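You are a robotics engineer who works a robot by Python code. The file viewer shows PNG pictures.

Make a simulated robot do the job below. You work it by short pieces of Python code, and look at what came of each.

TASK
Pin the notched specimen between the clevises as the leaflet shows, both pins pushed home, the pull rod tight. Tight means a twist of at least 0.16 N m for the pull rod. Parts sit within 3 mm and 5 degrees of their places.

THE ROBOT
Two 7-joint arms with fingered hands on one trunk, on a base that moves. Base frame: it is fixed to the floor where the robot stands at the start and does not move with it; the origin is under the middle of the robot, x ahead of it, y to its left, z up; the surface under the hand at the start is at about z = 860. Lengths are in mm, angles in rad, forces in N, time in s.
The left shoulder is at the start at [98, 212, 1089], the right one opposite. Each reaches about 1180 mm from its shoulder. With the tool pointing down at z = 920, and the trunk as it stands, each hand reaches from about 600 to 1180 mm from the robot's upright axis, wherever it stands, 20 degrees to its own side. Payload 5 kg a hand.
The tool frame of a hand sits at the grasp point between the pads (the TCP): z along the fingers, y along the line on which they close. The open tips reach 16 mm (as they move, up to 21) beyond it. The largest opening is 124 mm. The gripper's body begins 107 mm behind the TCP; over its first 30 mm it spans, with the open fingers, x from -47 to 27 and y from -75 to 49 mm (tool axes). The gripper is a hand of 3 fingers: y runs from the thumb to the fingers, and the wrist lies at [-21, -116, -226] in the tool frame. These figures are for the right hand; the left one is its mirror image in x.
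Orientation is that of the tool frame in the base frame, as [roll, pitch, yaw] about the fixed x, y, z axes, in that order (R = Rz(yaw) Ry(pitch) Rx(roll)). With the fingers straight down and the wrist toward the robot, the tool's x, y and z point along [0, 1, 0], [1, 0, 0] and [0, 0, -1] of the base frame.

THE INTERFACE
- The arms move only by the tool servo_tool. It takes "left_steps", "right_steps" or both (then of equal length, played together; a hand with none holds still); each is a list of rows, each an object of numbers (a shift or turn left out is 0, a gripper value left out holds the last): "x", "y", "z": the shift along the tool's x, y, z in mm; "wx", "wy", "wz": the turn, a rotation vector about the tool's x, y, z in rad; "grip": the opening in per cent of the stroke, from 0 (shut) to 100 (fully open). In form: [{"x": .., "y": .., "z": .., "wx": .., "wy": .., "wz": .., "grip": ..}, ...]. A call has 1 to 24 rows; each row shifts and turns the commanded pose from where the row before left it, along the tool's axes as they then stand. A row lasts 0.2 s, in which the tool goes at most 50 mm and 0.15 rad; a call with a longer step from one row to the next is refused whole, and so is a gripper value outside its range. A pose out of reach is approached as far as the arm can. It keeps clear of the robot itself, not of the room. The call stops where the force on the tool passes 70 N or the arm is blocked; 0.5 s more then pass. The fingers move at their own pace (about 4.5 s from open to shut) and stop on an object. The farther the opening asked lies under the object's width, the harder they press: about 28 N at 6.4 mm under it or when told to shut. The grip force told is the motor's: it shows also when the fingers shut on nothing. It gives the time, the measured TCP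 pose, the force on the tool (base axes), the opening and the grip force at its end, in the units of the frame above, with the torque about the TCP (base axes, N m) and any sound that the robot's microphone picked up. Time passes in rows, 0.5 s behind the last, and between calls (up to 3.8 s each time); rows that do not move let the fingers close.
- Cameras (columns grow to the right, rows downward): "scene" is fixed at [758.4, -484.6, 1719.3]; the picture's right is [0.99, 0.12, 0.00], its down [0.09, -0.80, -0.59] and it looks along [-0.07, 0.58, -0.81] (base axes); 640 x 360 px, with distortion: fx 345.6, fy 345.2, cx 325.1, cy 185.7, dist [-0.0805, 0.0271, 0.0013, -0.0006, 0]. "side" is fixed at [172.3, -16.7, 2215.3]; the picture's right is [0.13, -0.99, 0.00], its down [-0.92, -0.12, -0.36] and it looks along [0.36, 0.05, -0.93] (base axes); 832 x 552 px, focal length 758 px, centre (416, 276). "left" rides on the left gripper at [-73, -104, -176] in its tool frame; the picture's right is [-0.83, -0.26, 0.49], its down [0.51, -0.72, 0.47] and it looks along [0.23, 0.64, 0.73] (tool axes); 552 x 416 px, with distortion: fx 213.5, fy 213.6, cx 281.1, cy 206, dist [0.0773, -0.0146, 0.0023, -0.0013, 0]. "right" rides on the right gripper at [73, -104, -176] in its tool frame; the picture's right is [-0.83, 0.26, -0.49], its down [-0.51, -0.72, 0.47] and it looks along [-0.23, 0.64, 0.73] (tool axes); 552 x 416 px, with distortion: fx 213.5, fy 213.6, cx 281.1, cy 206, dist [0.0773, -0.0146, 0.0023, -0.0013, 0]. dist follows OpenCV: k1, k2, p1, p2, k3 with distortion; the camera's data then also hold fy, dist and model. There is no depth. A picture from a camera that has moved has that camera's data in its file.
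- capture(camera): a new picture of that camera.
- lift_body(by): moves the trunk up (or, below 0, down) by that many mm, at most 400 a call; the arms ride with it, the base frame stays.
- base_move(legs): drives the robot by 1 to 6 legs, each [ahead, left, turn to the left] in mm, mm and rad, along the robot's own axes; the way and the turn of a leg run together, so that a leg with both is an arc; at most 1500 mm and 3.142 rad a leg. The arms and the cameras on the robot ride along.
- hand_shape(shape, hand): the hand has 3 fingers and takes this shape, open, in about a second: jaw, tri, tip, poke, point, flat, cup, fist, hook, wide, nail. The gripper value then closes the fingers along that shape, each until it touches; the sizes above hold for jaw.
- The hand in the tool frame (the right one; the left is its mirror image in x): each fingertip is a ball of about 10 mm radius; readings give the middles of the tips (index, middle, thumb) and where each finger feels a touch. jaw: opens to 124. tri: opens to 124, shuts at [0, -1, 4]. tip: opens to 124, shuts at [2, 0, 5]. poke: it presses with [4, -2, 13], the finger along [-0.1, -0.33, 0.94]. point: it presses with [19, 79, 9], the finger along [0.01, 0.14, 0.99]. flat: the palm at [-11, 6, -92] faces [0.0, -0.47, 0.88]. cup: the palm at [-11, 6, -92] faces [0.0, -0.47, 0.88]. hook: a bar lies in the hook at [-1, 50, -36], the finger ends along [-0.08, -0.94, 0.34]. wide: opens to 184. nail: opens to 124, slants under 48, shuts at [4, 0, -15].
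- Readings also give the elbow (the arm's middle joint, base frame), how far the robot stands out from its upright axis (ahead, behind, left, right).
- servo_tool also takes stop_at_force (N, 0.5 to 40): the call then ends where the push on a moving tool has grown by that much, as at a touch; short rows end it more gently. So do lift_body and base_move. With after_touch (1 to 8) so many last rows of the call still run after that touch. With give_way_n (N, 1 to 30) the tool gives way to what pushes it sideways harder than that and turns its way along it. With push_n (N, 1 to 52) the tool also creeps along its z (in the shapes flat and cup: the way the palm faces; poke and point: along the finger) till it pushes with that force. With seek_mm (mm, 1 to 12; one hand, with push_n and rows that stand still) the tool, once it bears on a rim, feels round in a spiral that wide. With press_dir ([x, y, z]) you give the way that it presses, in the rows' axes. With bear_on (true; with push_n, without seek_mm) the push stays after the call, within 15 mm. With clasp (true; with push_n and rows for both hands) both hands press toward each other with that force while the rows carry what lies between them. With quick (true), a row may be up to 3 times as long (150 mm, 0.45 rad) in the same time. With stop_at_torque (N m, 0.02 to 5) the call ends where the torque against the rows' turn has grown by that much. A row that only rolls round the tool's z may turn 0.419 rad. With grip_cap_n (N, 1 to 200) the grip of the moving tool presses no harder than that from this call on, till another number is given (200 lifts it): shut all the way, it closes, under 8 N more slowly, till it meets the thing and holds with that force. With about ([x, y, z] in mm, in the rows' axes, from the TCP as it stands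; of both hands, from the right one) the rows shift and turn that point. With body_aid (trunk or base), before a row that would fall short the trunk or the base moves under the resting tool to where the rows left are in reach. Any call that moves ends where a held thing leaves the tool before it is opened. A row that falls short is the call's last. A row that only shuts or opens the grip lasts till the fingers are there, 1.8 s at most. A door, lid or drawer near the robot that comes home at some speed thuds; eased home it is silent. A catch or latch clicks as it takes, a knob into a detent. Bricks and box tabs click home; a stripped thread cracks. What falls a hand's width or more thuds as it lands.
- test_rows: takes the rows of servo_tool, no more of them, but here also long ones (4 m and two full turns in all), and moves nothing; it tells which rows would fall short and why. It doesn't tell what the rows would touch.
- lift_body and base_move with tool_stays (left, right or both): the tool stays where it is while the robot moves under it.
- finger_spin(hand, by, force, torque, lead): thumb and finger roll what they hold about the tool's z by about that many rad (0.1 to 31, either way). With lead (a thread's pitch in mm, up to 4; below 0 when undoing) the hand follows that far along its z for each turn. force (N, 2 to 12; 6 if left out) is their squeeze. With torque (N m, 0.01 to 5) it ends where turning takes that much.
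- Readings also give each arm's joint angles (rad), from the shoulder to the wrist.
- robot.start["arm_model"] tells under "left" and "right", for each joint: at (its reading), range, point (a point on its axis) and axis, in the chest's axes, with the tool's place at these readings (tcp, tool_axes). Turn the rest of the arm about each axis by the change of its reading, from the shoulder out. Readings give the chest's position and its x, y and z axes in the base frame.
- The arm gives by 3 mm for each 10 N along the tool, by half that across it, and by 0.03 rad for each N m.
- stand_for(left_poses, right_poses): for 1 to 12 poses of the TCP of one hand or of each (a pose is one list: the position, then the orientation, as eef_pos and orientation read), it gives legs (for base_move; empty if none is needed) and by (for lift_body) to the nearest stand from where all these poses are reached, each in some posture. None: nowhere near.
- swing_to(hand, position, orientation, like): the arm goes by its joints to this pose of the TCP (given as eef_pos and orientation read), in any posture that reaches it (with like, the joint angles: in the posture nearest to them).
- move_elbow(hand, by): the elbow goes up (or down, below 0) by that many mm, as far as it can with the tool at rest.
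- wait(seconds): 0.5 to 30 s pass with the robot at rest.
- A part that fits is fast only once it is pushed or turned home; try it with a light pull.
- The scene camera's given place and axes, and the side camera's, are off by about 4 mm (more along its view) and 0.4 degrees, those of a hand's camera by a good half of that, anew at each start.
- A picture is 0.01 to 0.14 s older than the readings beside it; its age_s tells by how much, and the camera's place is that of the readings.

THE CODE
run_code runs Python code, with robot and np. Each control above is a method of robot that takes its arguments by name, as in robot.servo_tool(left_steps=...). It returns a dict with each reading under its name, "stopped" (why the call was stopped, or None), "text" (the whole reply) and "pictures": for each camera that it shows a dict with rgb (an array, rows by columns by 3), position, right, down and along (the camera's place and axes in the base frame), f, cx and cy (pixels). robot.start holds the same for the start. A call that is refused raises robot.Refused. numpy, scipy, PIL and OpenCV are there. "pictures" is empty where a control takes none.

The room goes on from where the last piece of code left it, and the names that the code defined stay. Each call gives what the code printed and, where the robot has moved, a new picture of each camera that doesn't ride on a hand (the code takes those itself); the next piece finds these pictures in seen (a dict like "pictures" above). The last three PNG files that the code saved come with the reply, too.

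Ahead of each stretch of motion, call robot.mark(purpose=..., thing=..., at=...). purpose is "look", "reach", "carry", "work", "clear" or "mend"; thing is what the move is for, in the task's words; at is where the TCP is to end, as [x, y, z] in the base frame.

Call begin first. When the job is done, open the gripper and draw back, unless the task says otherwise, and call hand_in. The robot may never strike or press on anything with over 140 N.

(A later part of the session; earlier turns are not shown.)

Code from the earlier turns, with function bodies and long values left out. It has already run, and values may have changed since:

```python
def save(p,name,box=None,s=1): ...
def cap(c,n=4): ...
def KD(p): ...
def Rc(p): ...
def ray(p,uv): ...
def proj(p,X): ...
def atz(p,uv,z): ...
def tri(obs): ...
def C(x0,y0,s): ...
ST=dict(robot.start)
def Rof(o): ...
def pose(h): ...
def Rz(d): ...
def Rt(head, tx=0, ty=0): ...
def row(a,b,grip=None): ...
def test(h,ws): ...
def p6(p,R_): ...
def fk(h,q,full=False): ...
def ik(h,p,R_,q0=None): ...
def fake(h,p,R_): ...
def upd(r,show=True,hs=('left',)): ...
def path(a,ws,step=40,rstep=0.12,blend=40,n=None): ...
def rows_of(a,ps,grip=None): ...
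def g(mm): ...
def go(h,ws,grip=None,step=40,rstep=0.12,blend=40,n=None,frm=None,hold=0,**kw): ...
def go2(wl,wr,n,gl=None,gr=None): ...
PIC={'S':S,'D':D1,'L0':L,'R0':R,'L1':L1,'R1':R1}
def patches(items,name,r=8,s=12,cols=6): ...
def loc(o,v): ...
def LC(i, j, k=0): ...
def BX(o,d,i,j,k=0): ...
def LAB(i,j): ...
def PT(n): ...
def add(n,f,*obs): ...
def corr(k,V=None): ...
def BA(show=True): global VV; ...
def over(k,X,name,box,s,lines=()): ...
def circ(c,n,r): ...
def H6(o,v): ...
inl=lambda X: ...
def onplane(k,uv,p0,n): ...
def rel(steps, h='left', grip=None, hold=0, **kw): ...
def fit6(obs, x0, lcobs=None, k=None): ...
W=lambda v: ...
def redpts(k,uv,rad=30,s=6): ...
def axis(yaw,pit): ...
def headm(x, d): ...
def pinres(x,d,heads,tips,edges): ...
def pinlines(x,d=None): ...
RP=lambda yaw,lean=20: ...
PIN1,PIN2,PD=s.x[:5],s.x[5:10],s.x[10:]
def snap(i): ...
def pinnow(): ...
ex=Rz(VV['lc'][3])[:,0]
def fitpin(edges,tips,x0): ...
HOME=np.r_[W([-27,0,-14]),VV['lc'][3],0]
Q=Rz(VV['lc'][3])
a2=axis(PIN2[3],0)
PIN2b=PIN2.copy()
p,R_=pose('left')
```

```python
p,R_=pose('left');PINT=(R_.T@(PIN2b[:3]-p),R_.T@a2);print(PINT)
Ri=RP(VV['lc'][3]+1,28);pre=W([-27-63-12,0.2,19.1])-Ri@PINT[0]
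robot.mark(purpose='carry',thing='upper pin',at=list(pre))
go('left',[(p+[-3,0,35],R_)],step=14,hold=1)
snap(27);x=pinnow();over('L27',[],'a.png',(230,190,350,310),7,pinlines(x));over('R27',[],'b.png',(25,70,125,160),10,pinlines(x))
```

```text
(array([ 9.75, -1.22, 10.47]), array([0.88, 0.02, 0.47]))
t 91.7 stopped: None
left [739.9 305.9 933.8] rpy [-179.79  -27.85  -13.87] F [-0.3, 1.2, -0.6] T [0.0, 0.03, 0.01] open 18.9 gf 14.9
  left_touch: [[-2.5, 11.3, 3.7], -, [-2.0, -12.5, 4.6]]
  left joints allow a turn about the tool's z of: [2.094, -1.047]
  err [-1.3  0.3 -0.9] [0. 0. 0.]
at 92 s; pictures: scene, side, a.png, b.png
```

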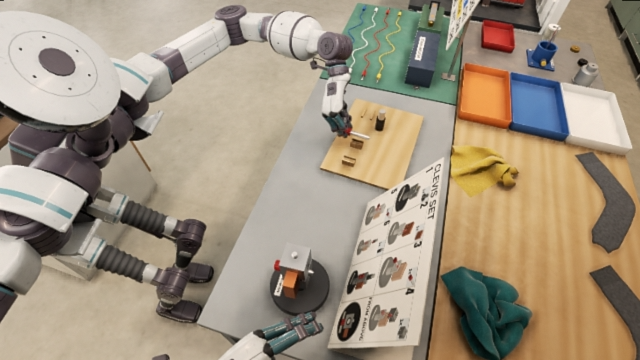

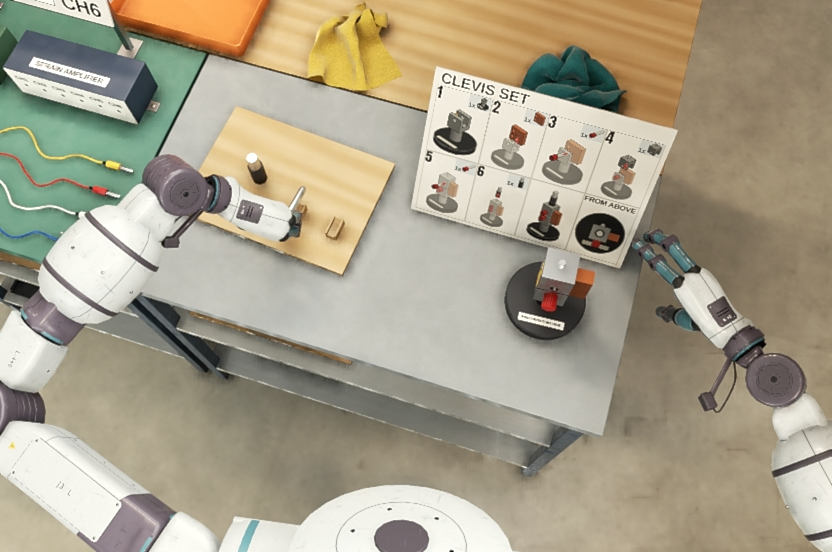

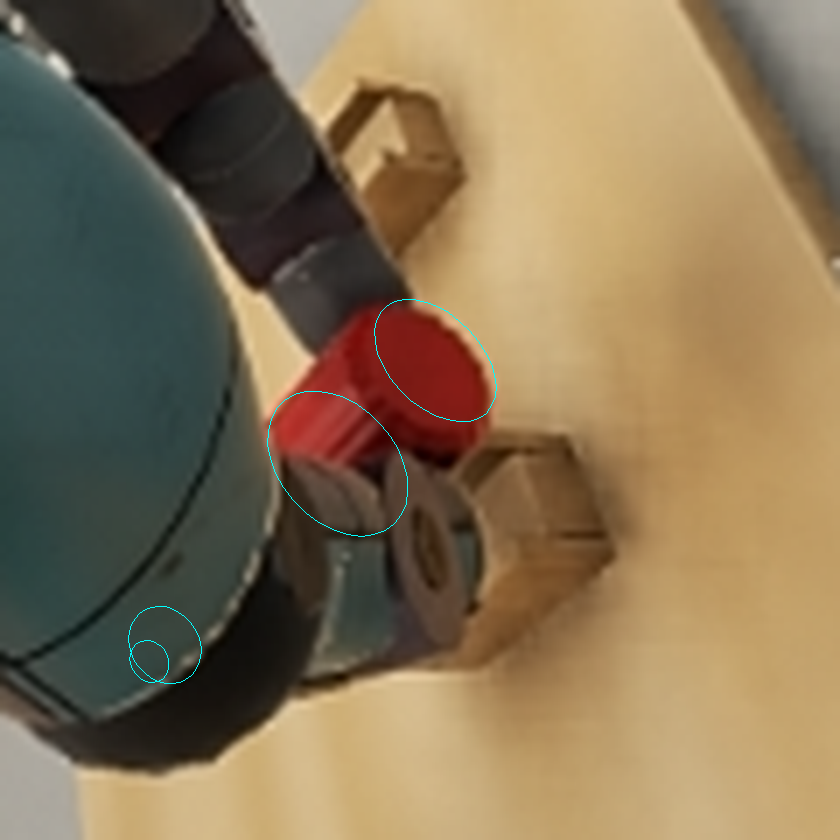

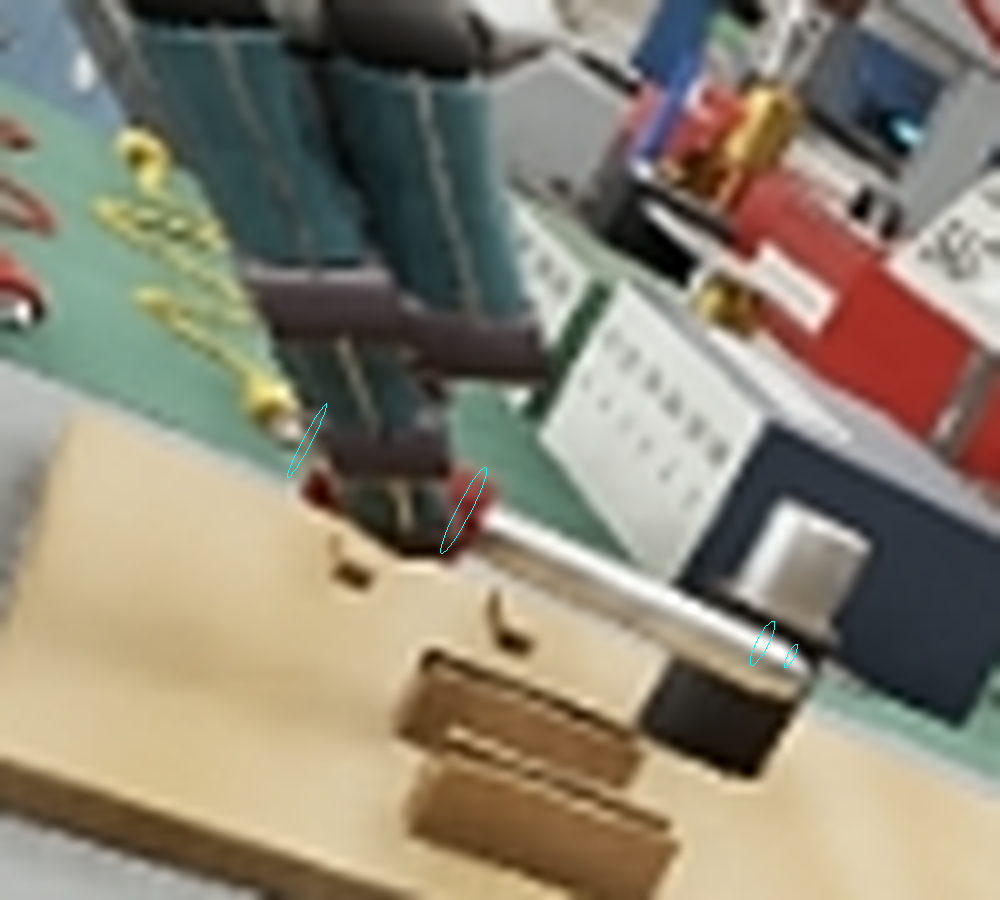

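```python
pre=W([-27-63-14,0.2,21])-Ri@PINT[0]
go('left',[(pre+Rz(VV['lc'][3])@[-22,90,8],Ri),(pre+Rz(VV['lc'][3])@[-20,0,3],Ri),(pre,Ri)],step=36,blend=70,hold=1,grip_cap_n=19)
snap(28);HL=[circ(W([-27.4,0.2,19.1]),ex,7.5)]
x=pinnow();print(x,inl(x[:3]))
over('R28',[],'a.png',(10,65,180,195),7,HL);over('S28',[],'b.png',(225,230,315,300),12,HL);over('D28',[],'c.png',(505,260,595,360),10,HL)
```

```text
t 95.8 stopped: None
left [ 550.9 -181.3 1015. ] rpy [-179.91  -28.19   -6.36] F [-0.1, -0.1, 0.0] T [0.0, 0.01, 0.02] open 18.1 gf 18.9
  left_touch: [[-2.4, 11.5, 3.6], -, [-1.7, -12.5, 3.6]]
  left joints allow a turn about the tool's z of: [3.316, -2.443]
  err [ 0.84 -1.24 -1.65] [ 0.06 -0.2  -0.19]
[ 564.49 -181.57 1010.38   -7.36    0.35] [-102.99   -0.96   19.4 ]
at 96 s; pictures: scene, side, a.png, b.png, c.png
```

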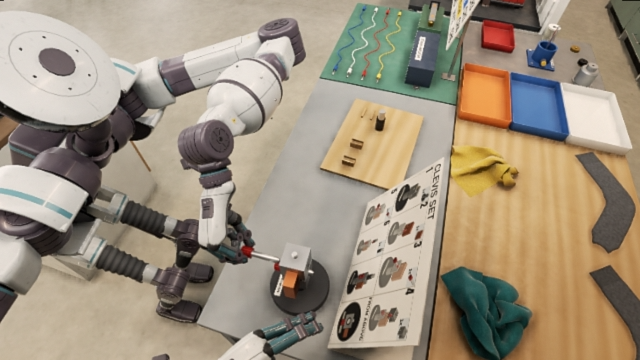

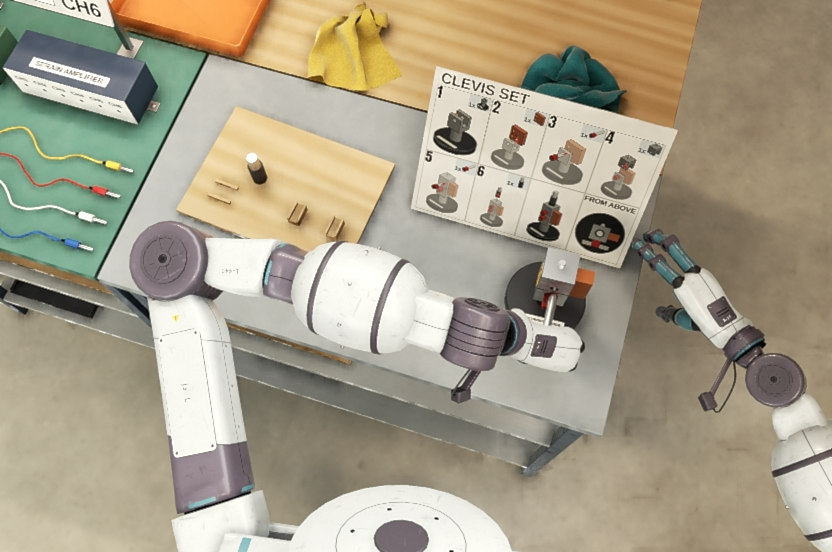

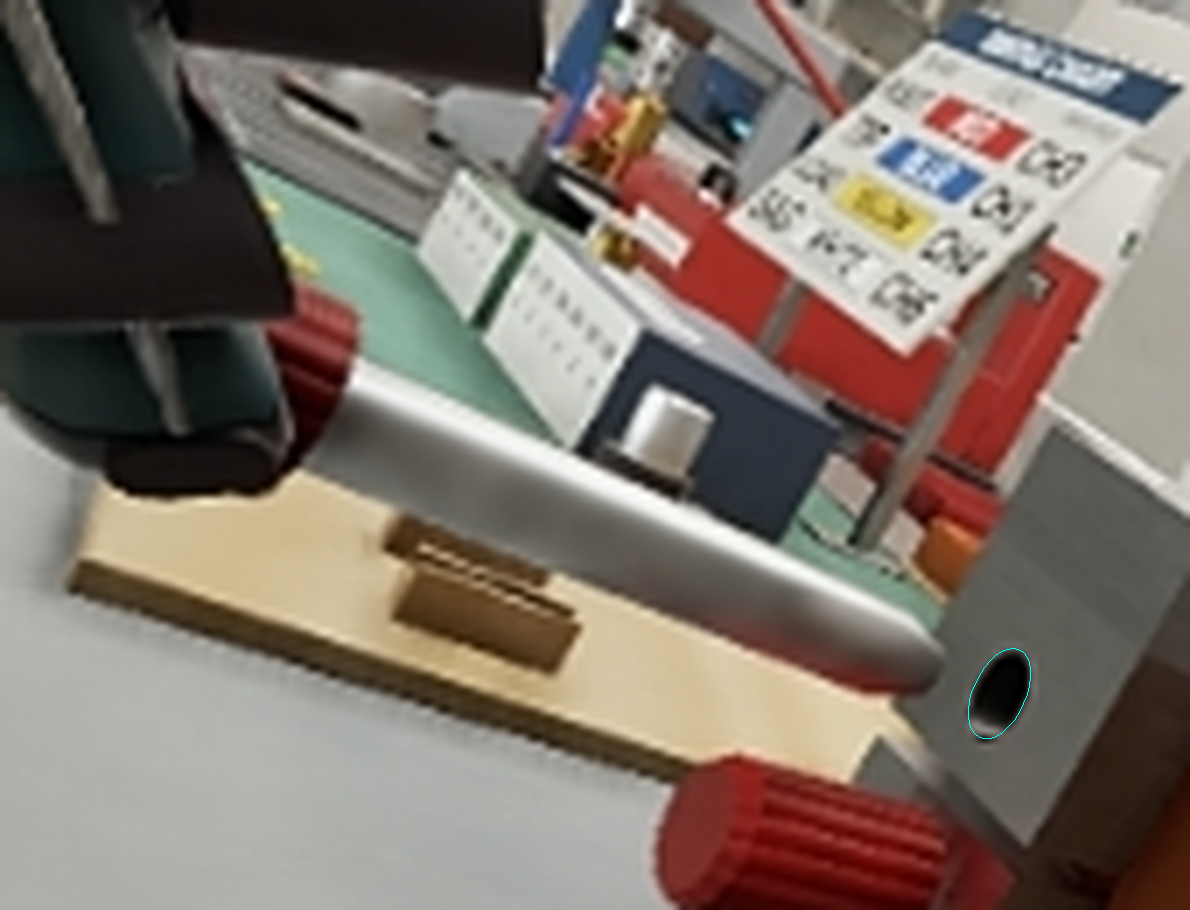

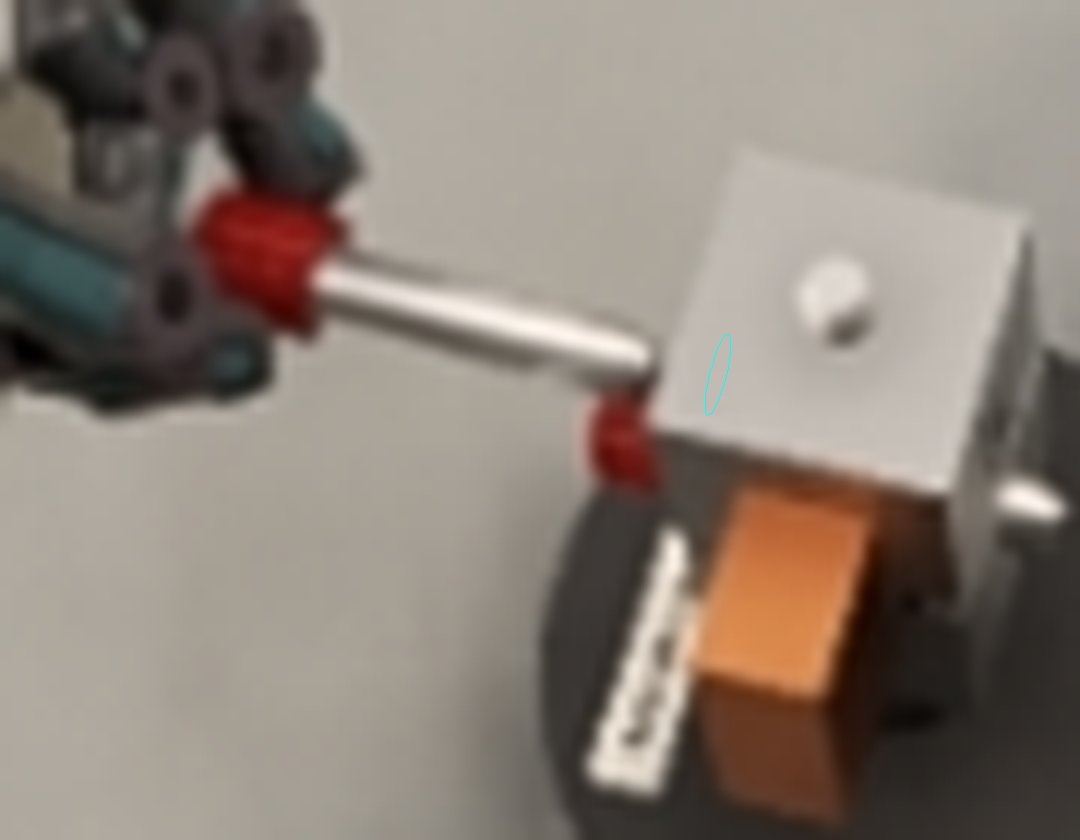

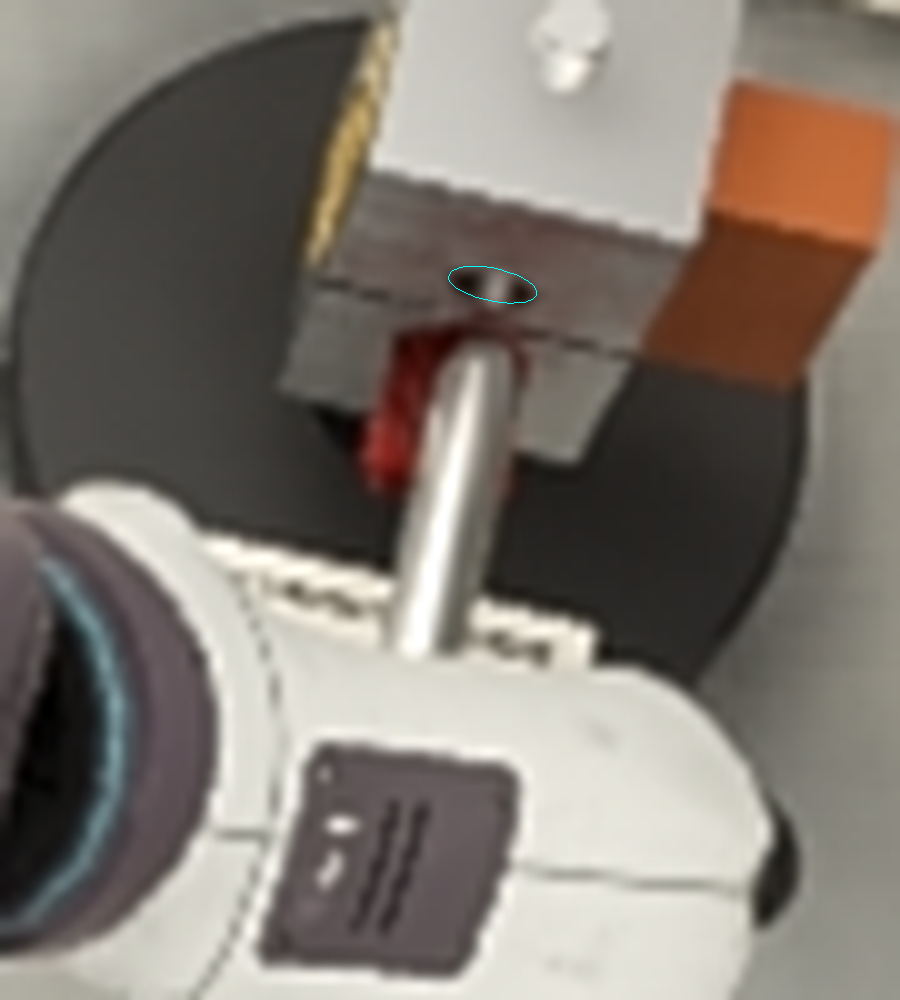

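```python
ra=C(10,65,7);s_=C(225,230,12);d_=C(505,260,10)
E=[('R28',ra(*u)) for u in [(375,362),(600,463),(775,545),(895,601),(310,474),(560,573),(700,630),(840,686)]]+[('S28',s_(*u)) for u in [(360,247),(470,279),(335,315),(520,370)]]+[('D28',d_(*u)) for u in [(437,372),(517,385),(393,560),(479,575)]]
xf=fitpin(E,[('R28',ra(933,663)),('S28',s_(652,364)),('D28',d_(483,342))],x)
```

```text
shoulder [-100.89    0.1    20.91] tip [-37.92  -0.73  19.11] yaw -0.7544059626857438 pitch -1.6367999430993483 r 7.012928529147788 res [-0.6   0.55  0.79  0.16  0.3   0.14  0.24  0.36  0.06 -0.14  0.07  0.13  0.36  0.48 -0.22 -0.69 -0.64  0.28 -0.1  -0.5   0.23  0.07  0.37  0.13  0.25]
at 96 s; pictures: none, as the robot has not moved
```

```python
robot.mark(purpose='work',thing='upper pin',at=list(W([-27,0,19.1])-Ri@PINT[0]))
rel([(2,-.1,-1.4,0,-1.1,.5),(3,0,-.6,0,-.5,.25),(3,0,0),(3,0,0),(3,0,0),(3,0,0),(3,0,0),(4,0,0),(4,0,0),(4,0,0),(4,0,0),(4,0,0),(4,0,0),(4,0,0),(4,0,0),(4,0,0),(4,0,0),(4,0,0),(3,0,0),(3,0,0),(2,0,0),(1.5,0,0),(1.2,0,0),(1,0,0)],stop_at_force=5)
snap(29);HOME2=np.r_[W([-27.2,0,19.1]),VV['lc'][3],0]
over('R29',[],'a.png',(80,100,220,230),8,pinlines(HOME2)[:2]+pinlines(HOME)[:2]);over('S29',[],'b.png',(250,230,325,305),13,pinlines(HOME2));save(PIC['L29'],'c.png',(220,170,380,330),6)
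```

```text
t 100.9 stopped: None
left [ 624.6 -188.8 1012.7] rpy [179.97 -29.74  -5.39] F [-3.1, 0.4, 0.0] T [0.03, 0.03, 0.0] open 18.1 gf 19.5
  left_touch: [[-1.9, 10.6, 4.2], -, [-2.0, -11.3, 3.7]]
  left joints allow a turn about the tool's z of: [3.142, -2.618]
  local [-42.45  -0.68  21.72] moved [74.06  1.71 -2.3 ] Floc [-3.13  0.01  0.  ]
at 101 s; pictures: scene, side, a.png, b.png, c.png
```

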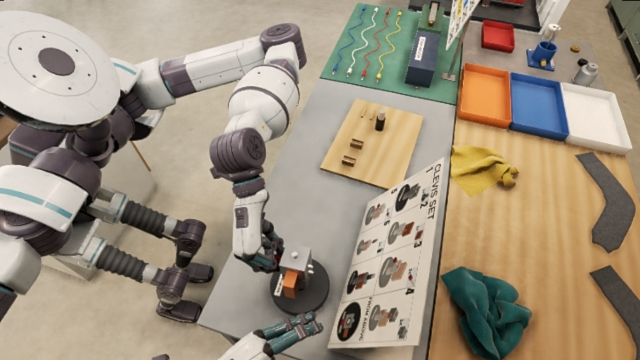

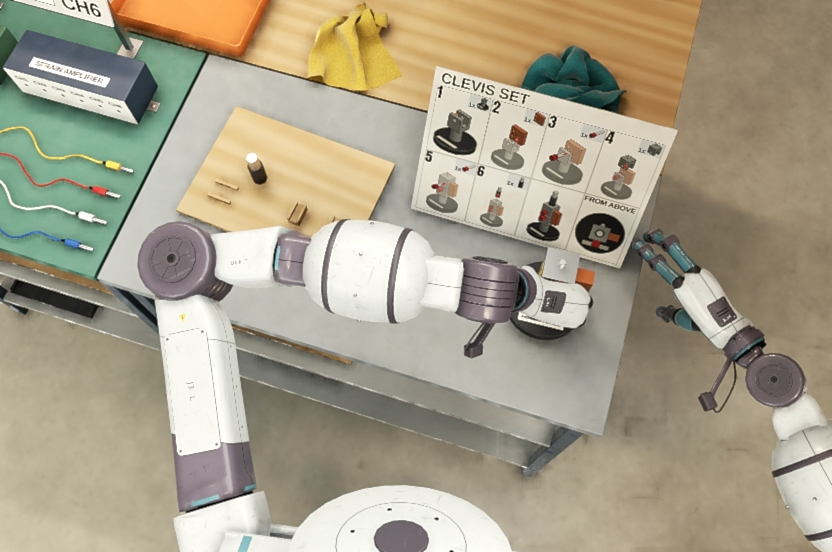

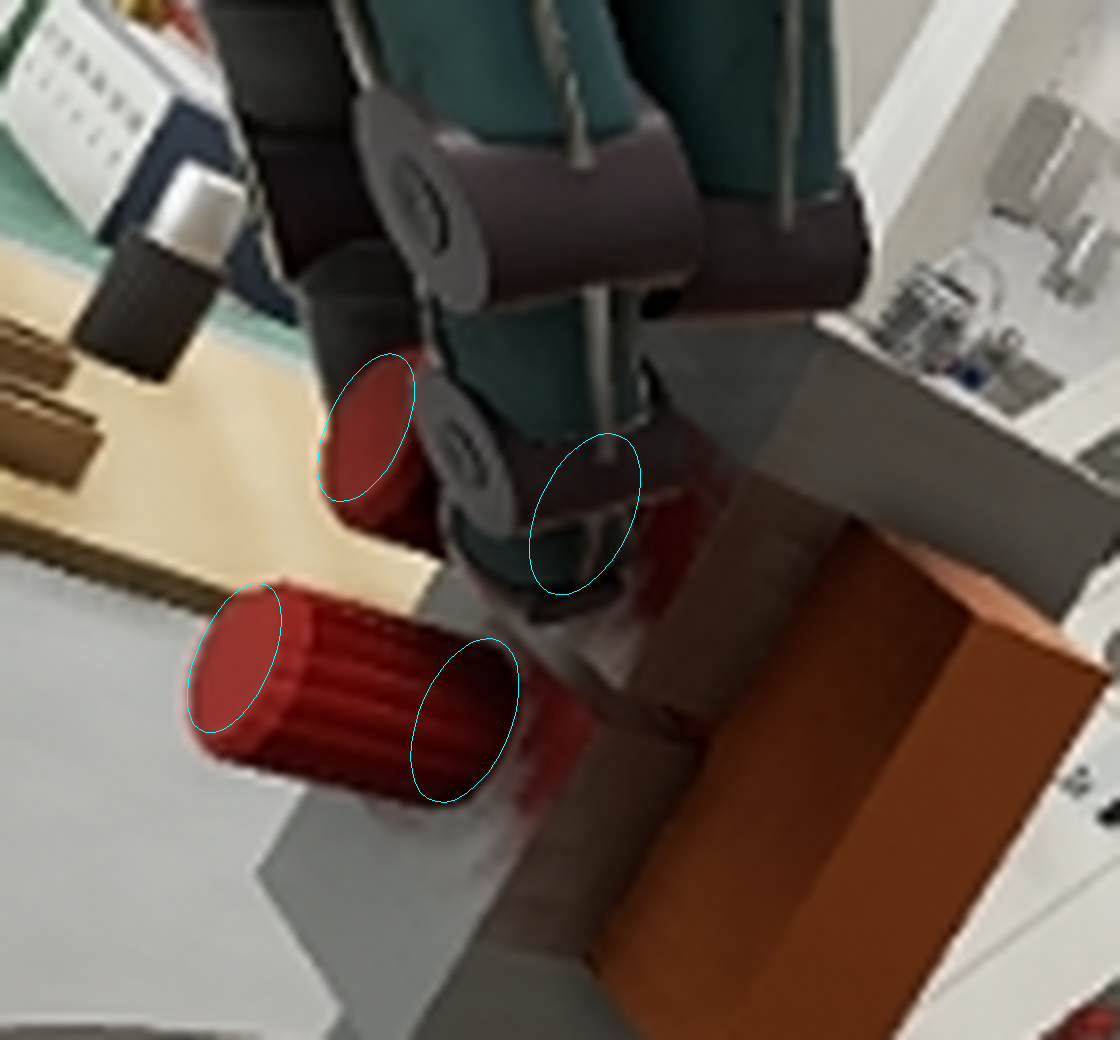

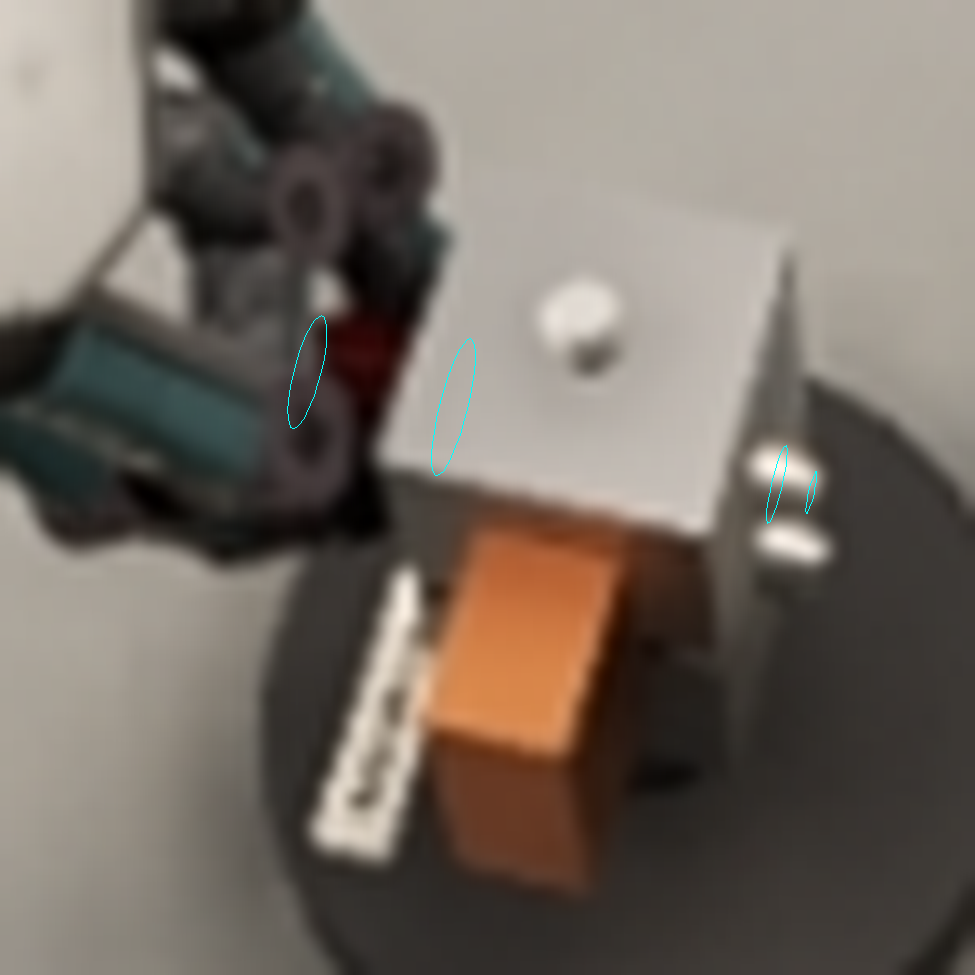

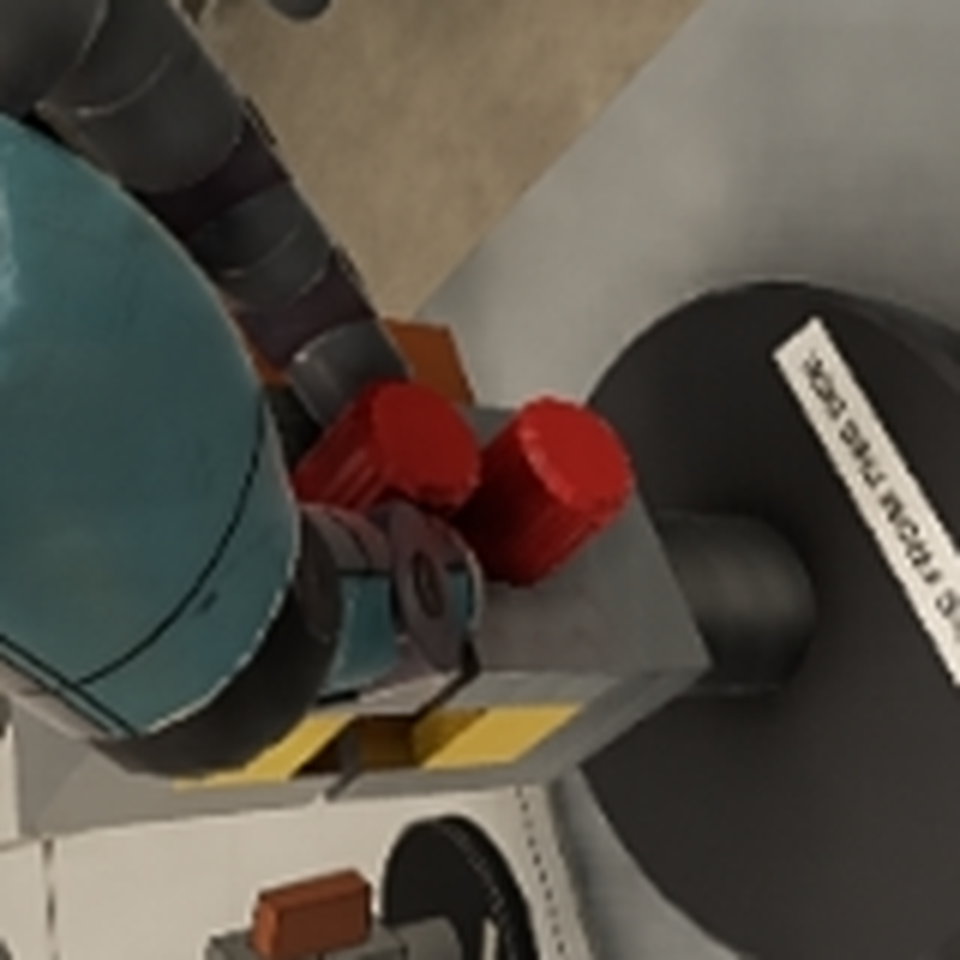

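```python
p,R_=pose('left')
robot.mark(purpose='clear',thing='upper pin',at=list(p+Q@[-25,30,70]))
upd(robot.servo_tool(left_steps=[{'grip':g(40)}]))
rod=np.array(VV['rod'])+[1,-2,0];print(rod)
Rr=Rt(-60);pr=rod+[0,0,-10]
ws=[(p+Q@[-18,0,34],R_),(p+Q@[-20,90,70],RP(VV['lc'][3]+8,24)),(pr+[-10,-20,95],Rr),(pr+[0,0,42],Rr)]
t=test('left',ws+[(pr,Rr),(pr+[0,0,120],Rr),(W([0,50,165]),Rr),(W([0,0,128]),Rr),(W([0,0,128]),Rt(-130))])
if 'every row' in t['text'] and ST['left_opening']>35:
    robot.mark(purpose='reach',thing='pull rod',at=list(pr))
    go('left',ws,grip=g(38),step=38,blend=50,hold=1)
    snap(30);save(PIC['L30'],'a.png',(260,190,380,310),9);save(PIC['R30'],'b.png',(70,90,230,230),7);save(PIC['S30'],'c.png',(355,90,405,140),18)
```

```text
t 102.5 stopped: None
left [ 626.2 -190.  1012.7] rpy [-179.97  -29.91   -5.44] F [-0.8, -0.3, -0.1] T [0.01, 0.03, 0.03] open 41.4 gf 0.0
  left_mean force: [-1.01, 0.09, -0.29]
  right_mean force: [-0.13, 0.06, -0.08]
  left joints allow a turn about the tool's z of: [3.142, -2.618]
[852.21 388.32 953.87]
every row is in reach
left fingertips at the last pose, as now bent (base frame): [[647.0, -215.0, 1114.0], [679.0, -198.0, 1178.0], [687.0, -168.0, 1116.0]]
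t 107.1 stopped: None
left [851.2 388.3 986.3] rpy [179.91   0.11  29.79] F [0.1, 0.2, 0.2] T [0.01, -0.02, 0.02] open 38.9 gf 0.1
  left joints allow a turn about the tool's z of: [1.047, -3.84]
  err [-1.01 -0.02  0.43] [-0.14  0.05 -0.21]
at 107 s; pictures: scene, side, a.png, b.png, c.png
```

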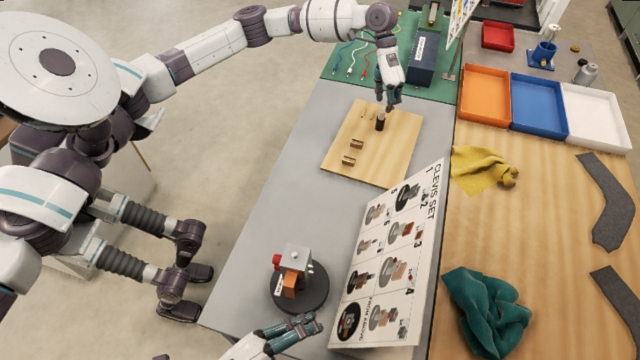

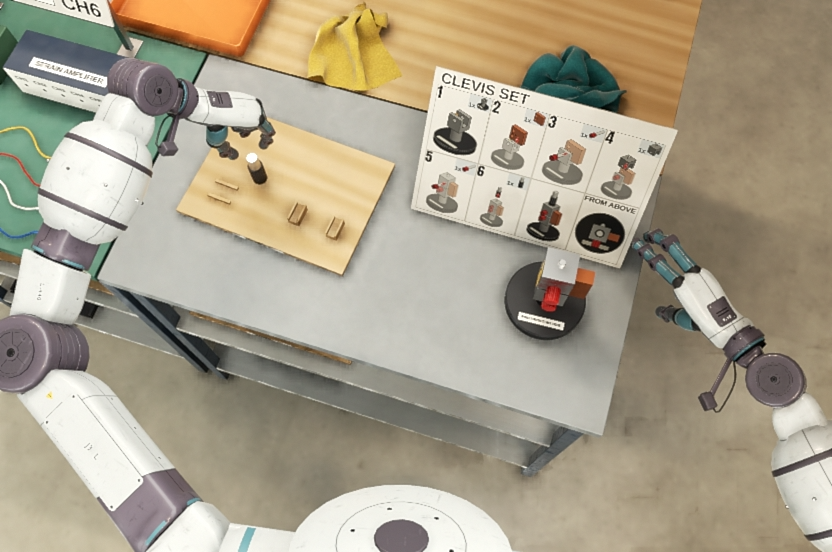

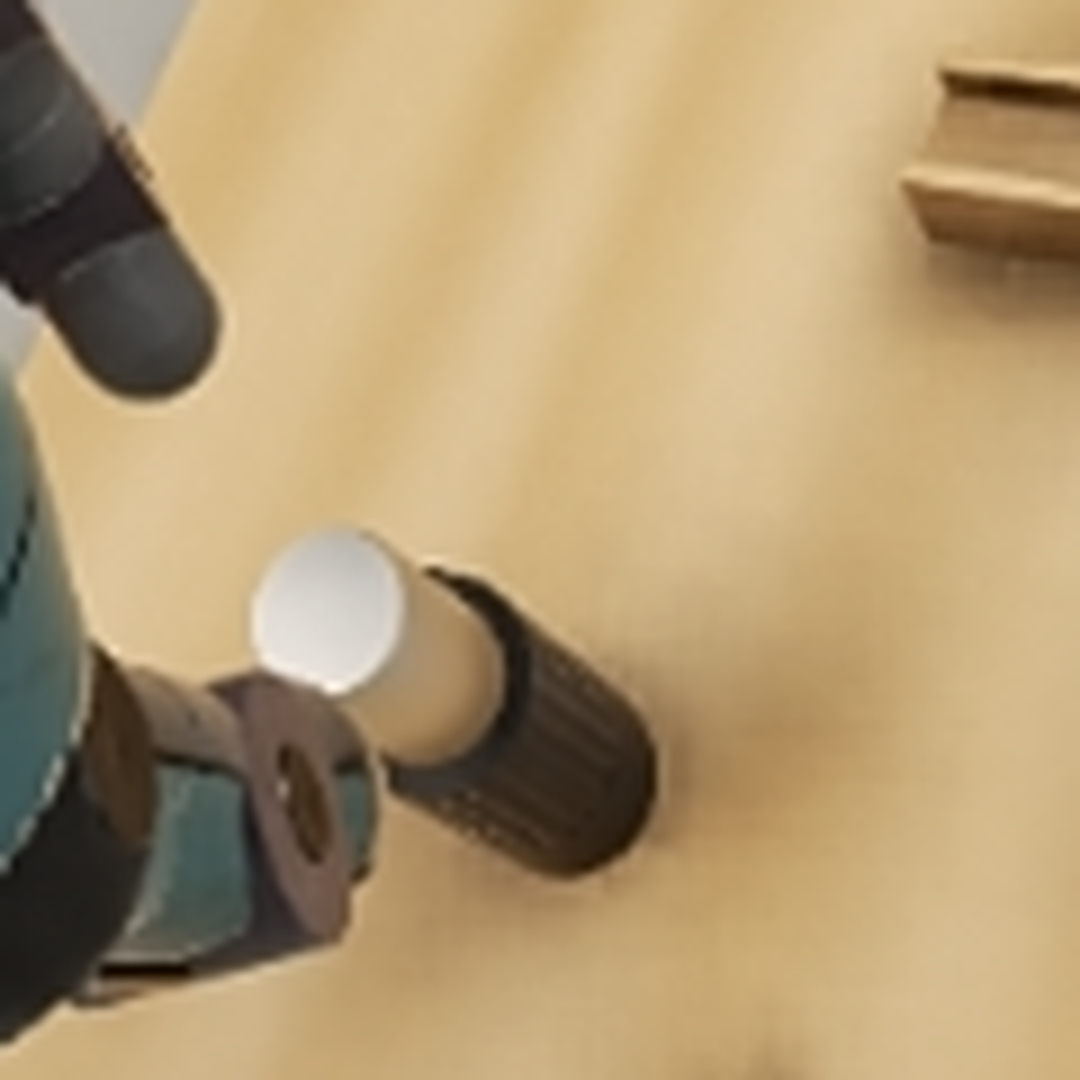

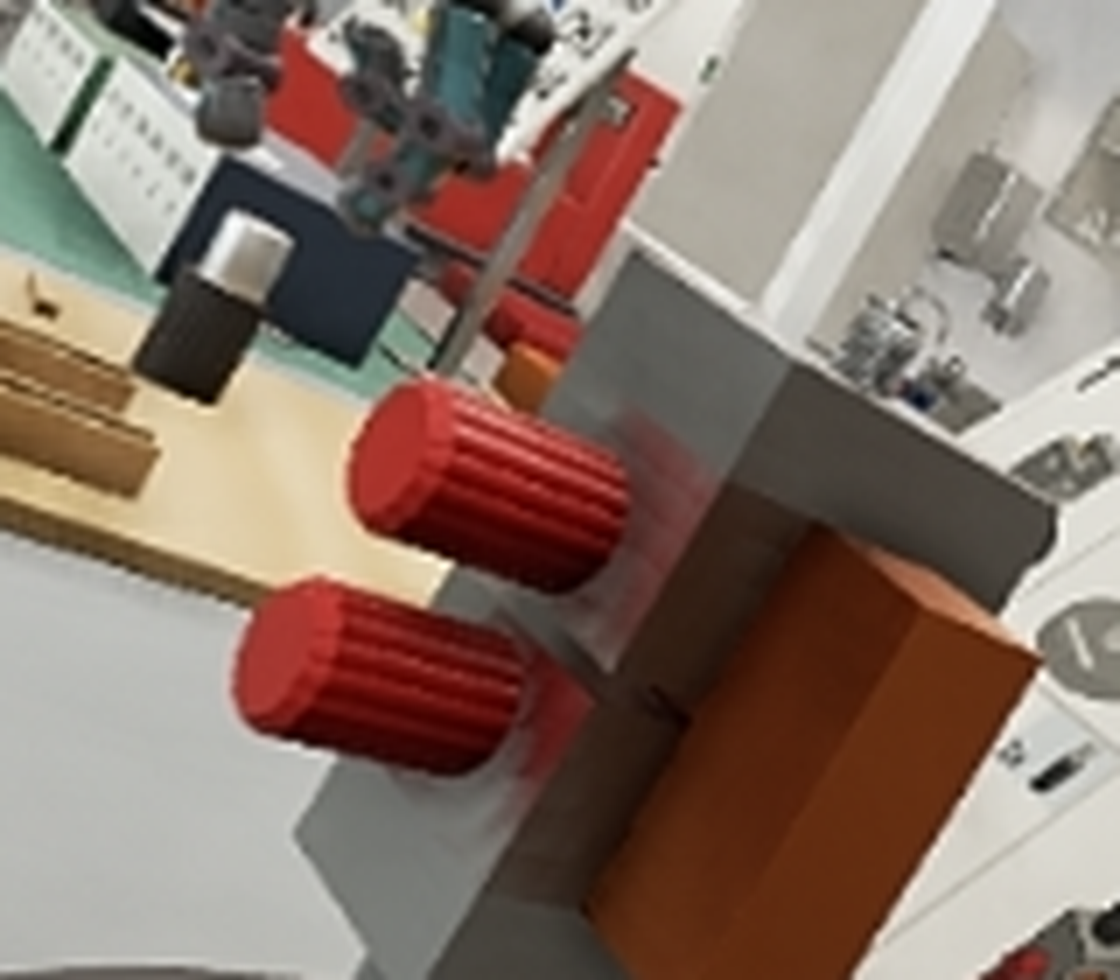

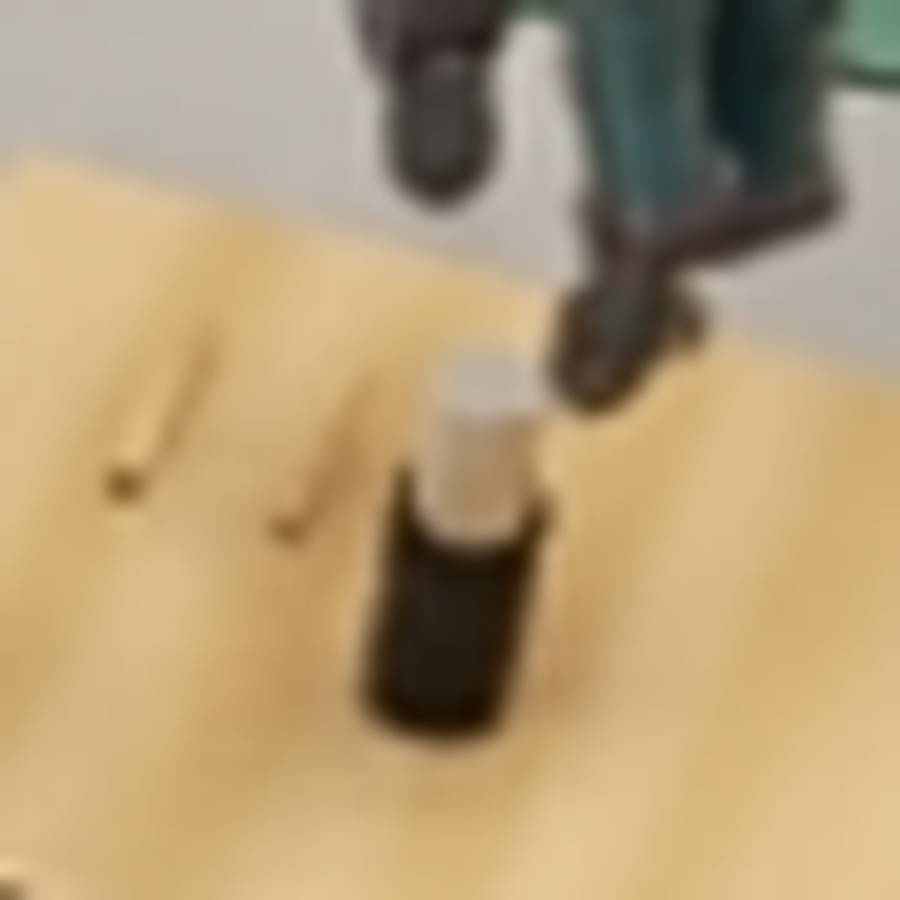

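```python
la=C(260,190,9);ra=C(70,90,7);s_=C(355,90,18)
rod,e=tri([(corr('L30'),la(327,612)),(corr('R30'),ra(261,222)),(corr('S30'),s_(488,384))]);print(rod,e,atz(corr('L30'),la(327,612),954))
def rodlines(t,a=np.array([0,0,1.])): return [circ(t,a,10),circ(t-a*30,a,10),circ(t-a*30,a,14),circ(t-a*78,a,14)]
over('L30',[],'a.png',(260,190,380,310),9,rodlines(rod));over('R30',[],'b.png',(80,110,125,155),20,rodlines(rod))
over('L18',[],'c.png',(205,310,315,390),10,rodlines(np.array(VV['rod'])))
p,R_=pose('left');print(R_.T@(rod-p),R_.T@(PIC['L30']['position']-p),ST['left_fingertips'])
```

```text
[850.93 387.34 954.37] [1.34 0.85 1.33] [852.66 386.95 954.  ]
[-0.64  0.65 31.93] [ -72.18 -103.3  -177.02] [[-1.0, 29.0, 5.2], [11.7, -4.6, -55.7], [-0.4, -29.5, 3.3]]
at 107 s; pictures: a.png, b.png, c.png
```

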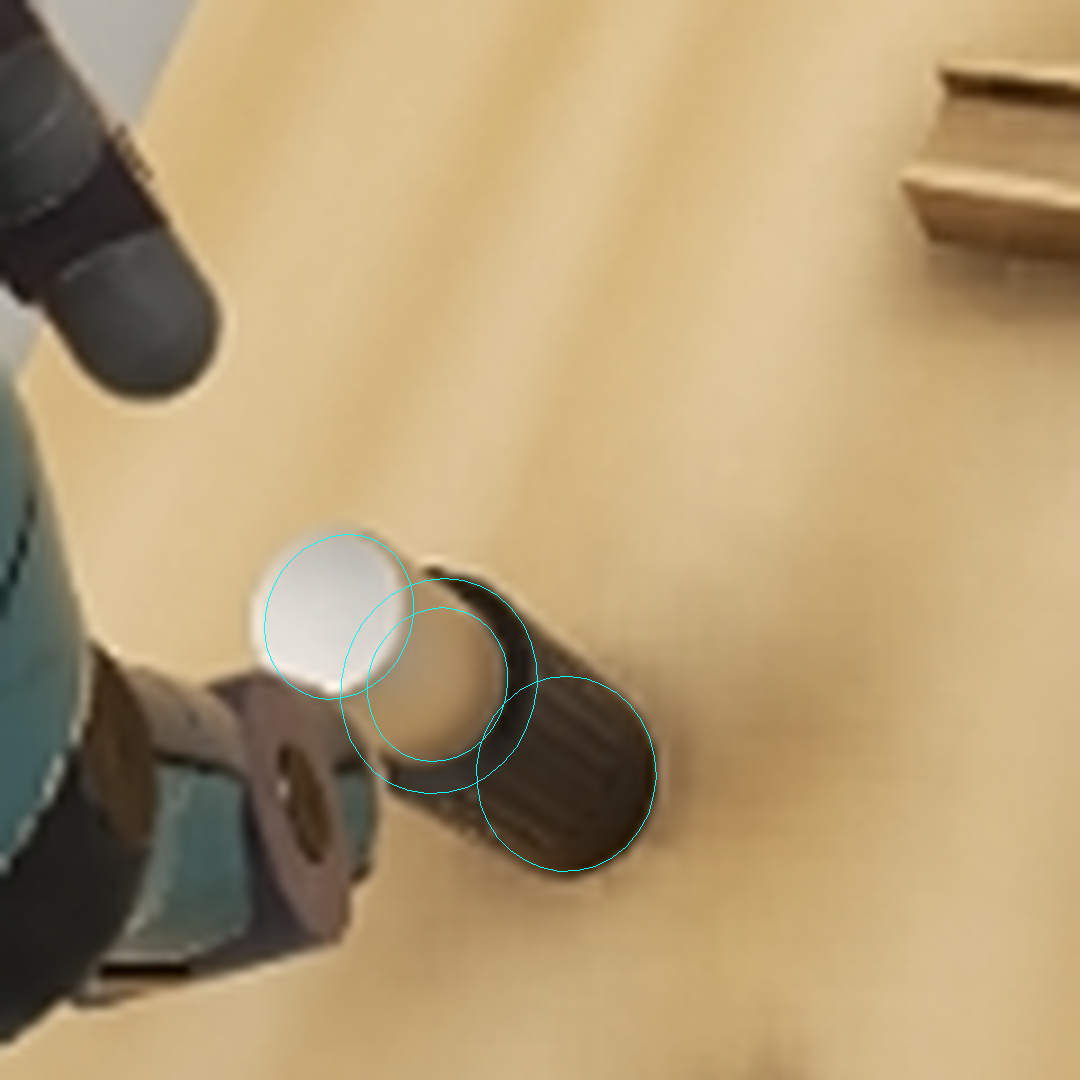

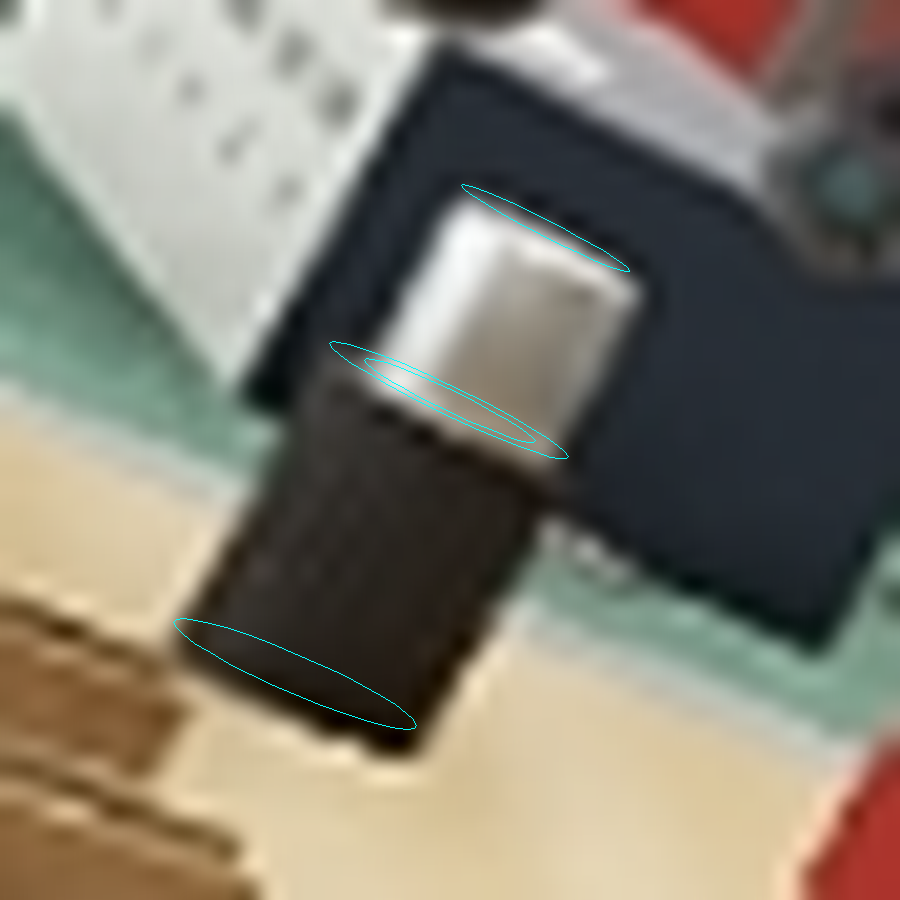

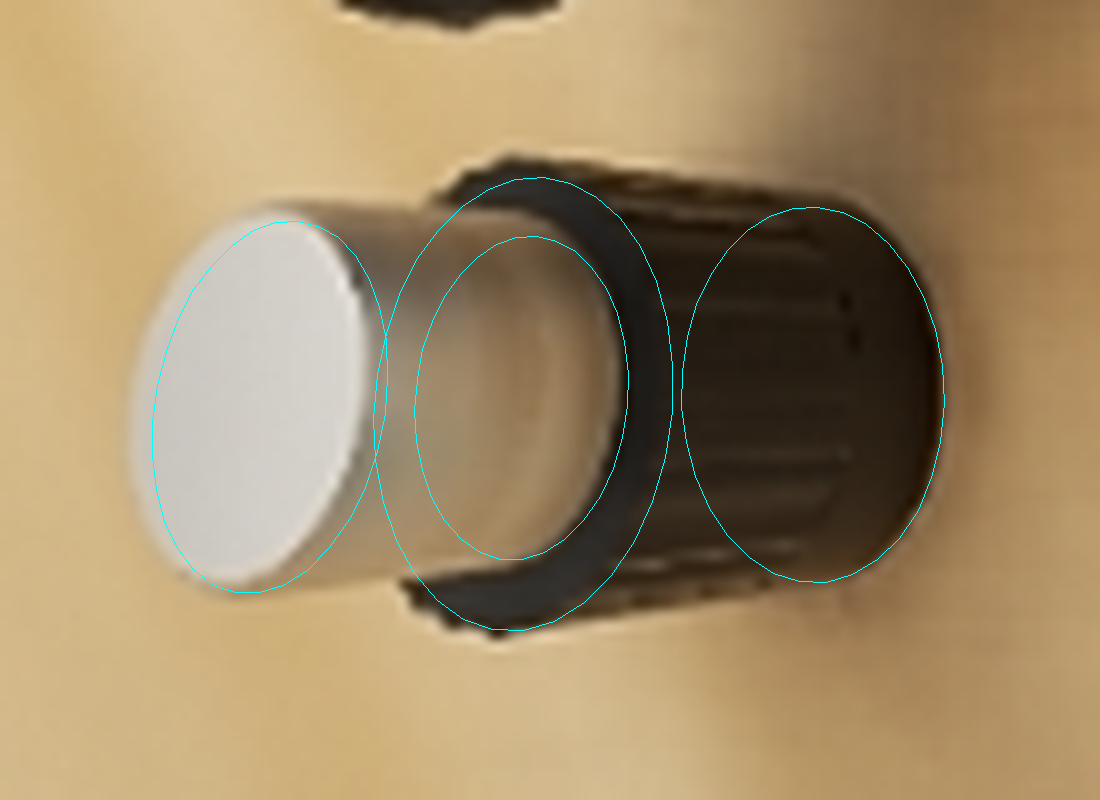

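```python
p,R_=pose('left')
go('left',[(p+R_@[1.3,2.1,41.5],R_)],step=17,hold=1)
PIC['L31a']=cap('left')
upd(robot.servo_tool(left_steps=[{'grip':0}],grip_cap_n=14));print(ST['left_fingertips'])
snap(31);save(PIC['L31a'],'a.png',(240,190,360,310),7);save(PIC['L31'],'b.png',(240,190,360,310),7)
```

```text
t 108.3 stopped: None
left [852.4 388.  944.4] rpy [179.91   0.11  29.79] F [-0.3, -0.1, 0.2] T [0.02, 0.04, -0.02] open 38.9 gf 0.1
  left joints allow a turn about the tool's z of: [1.745, -3.84]
  err [-0.93  0.98 -0.4 ] [0. 0. 0.]
t 110.6 stopped: None
left [852.4 388.  944.1] rpy [179.91   0.11  29.79] F [0.8, -0.2, -0.3] T [0.02, -0.05, 0.03] open 0.0 gf 3.0
  left_mean force: [0.03, 0.04, 0.07]
  right_mean force: [-0.13, -0.01, 0.06]
  left joints allow a turn about the tool's z of: [1.745, -3.84]
[[-3.6, 6.3, 5.8], [11.9, -4.0, -56.9], [-0.4, -8.4, 4.2]]
at 111 s; pictures: scene, side, a.png, b.png
```

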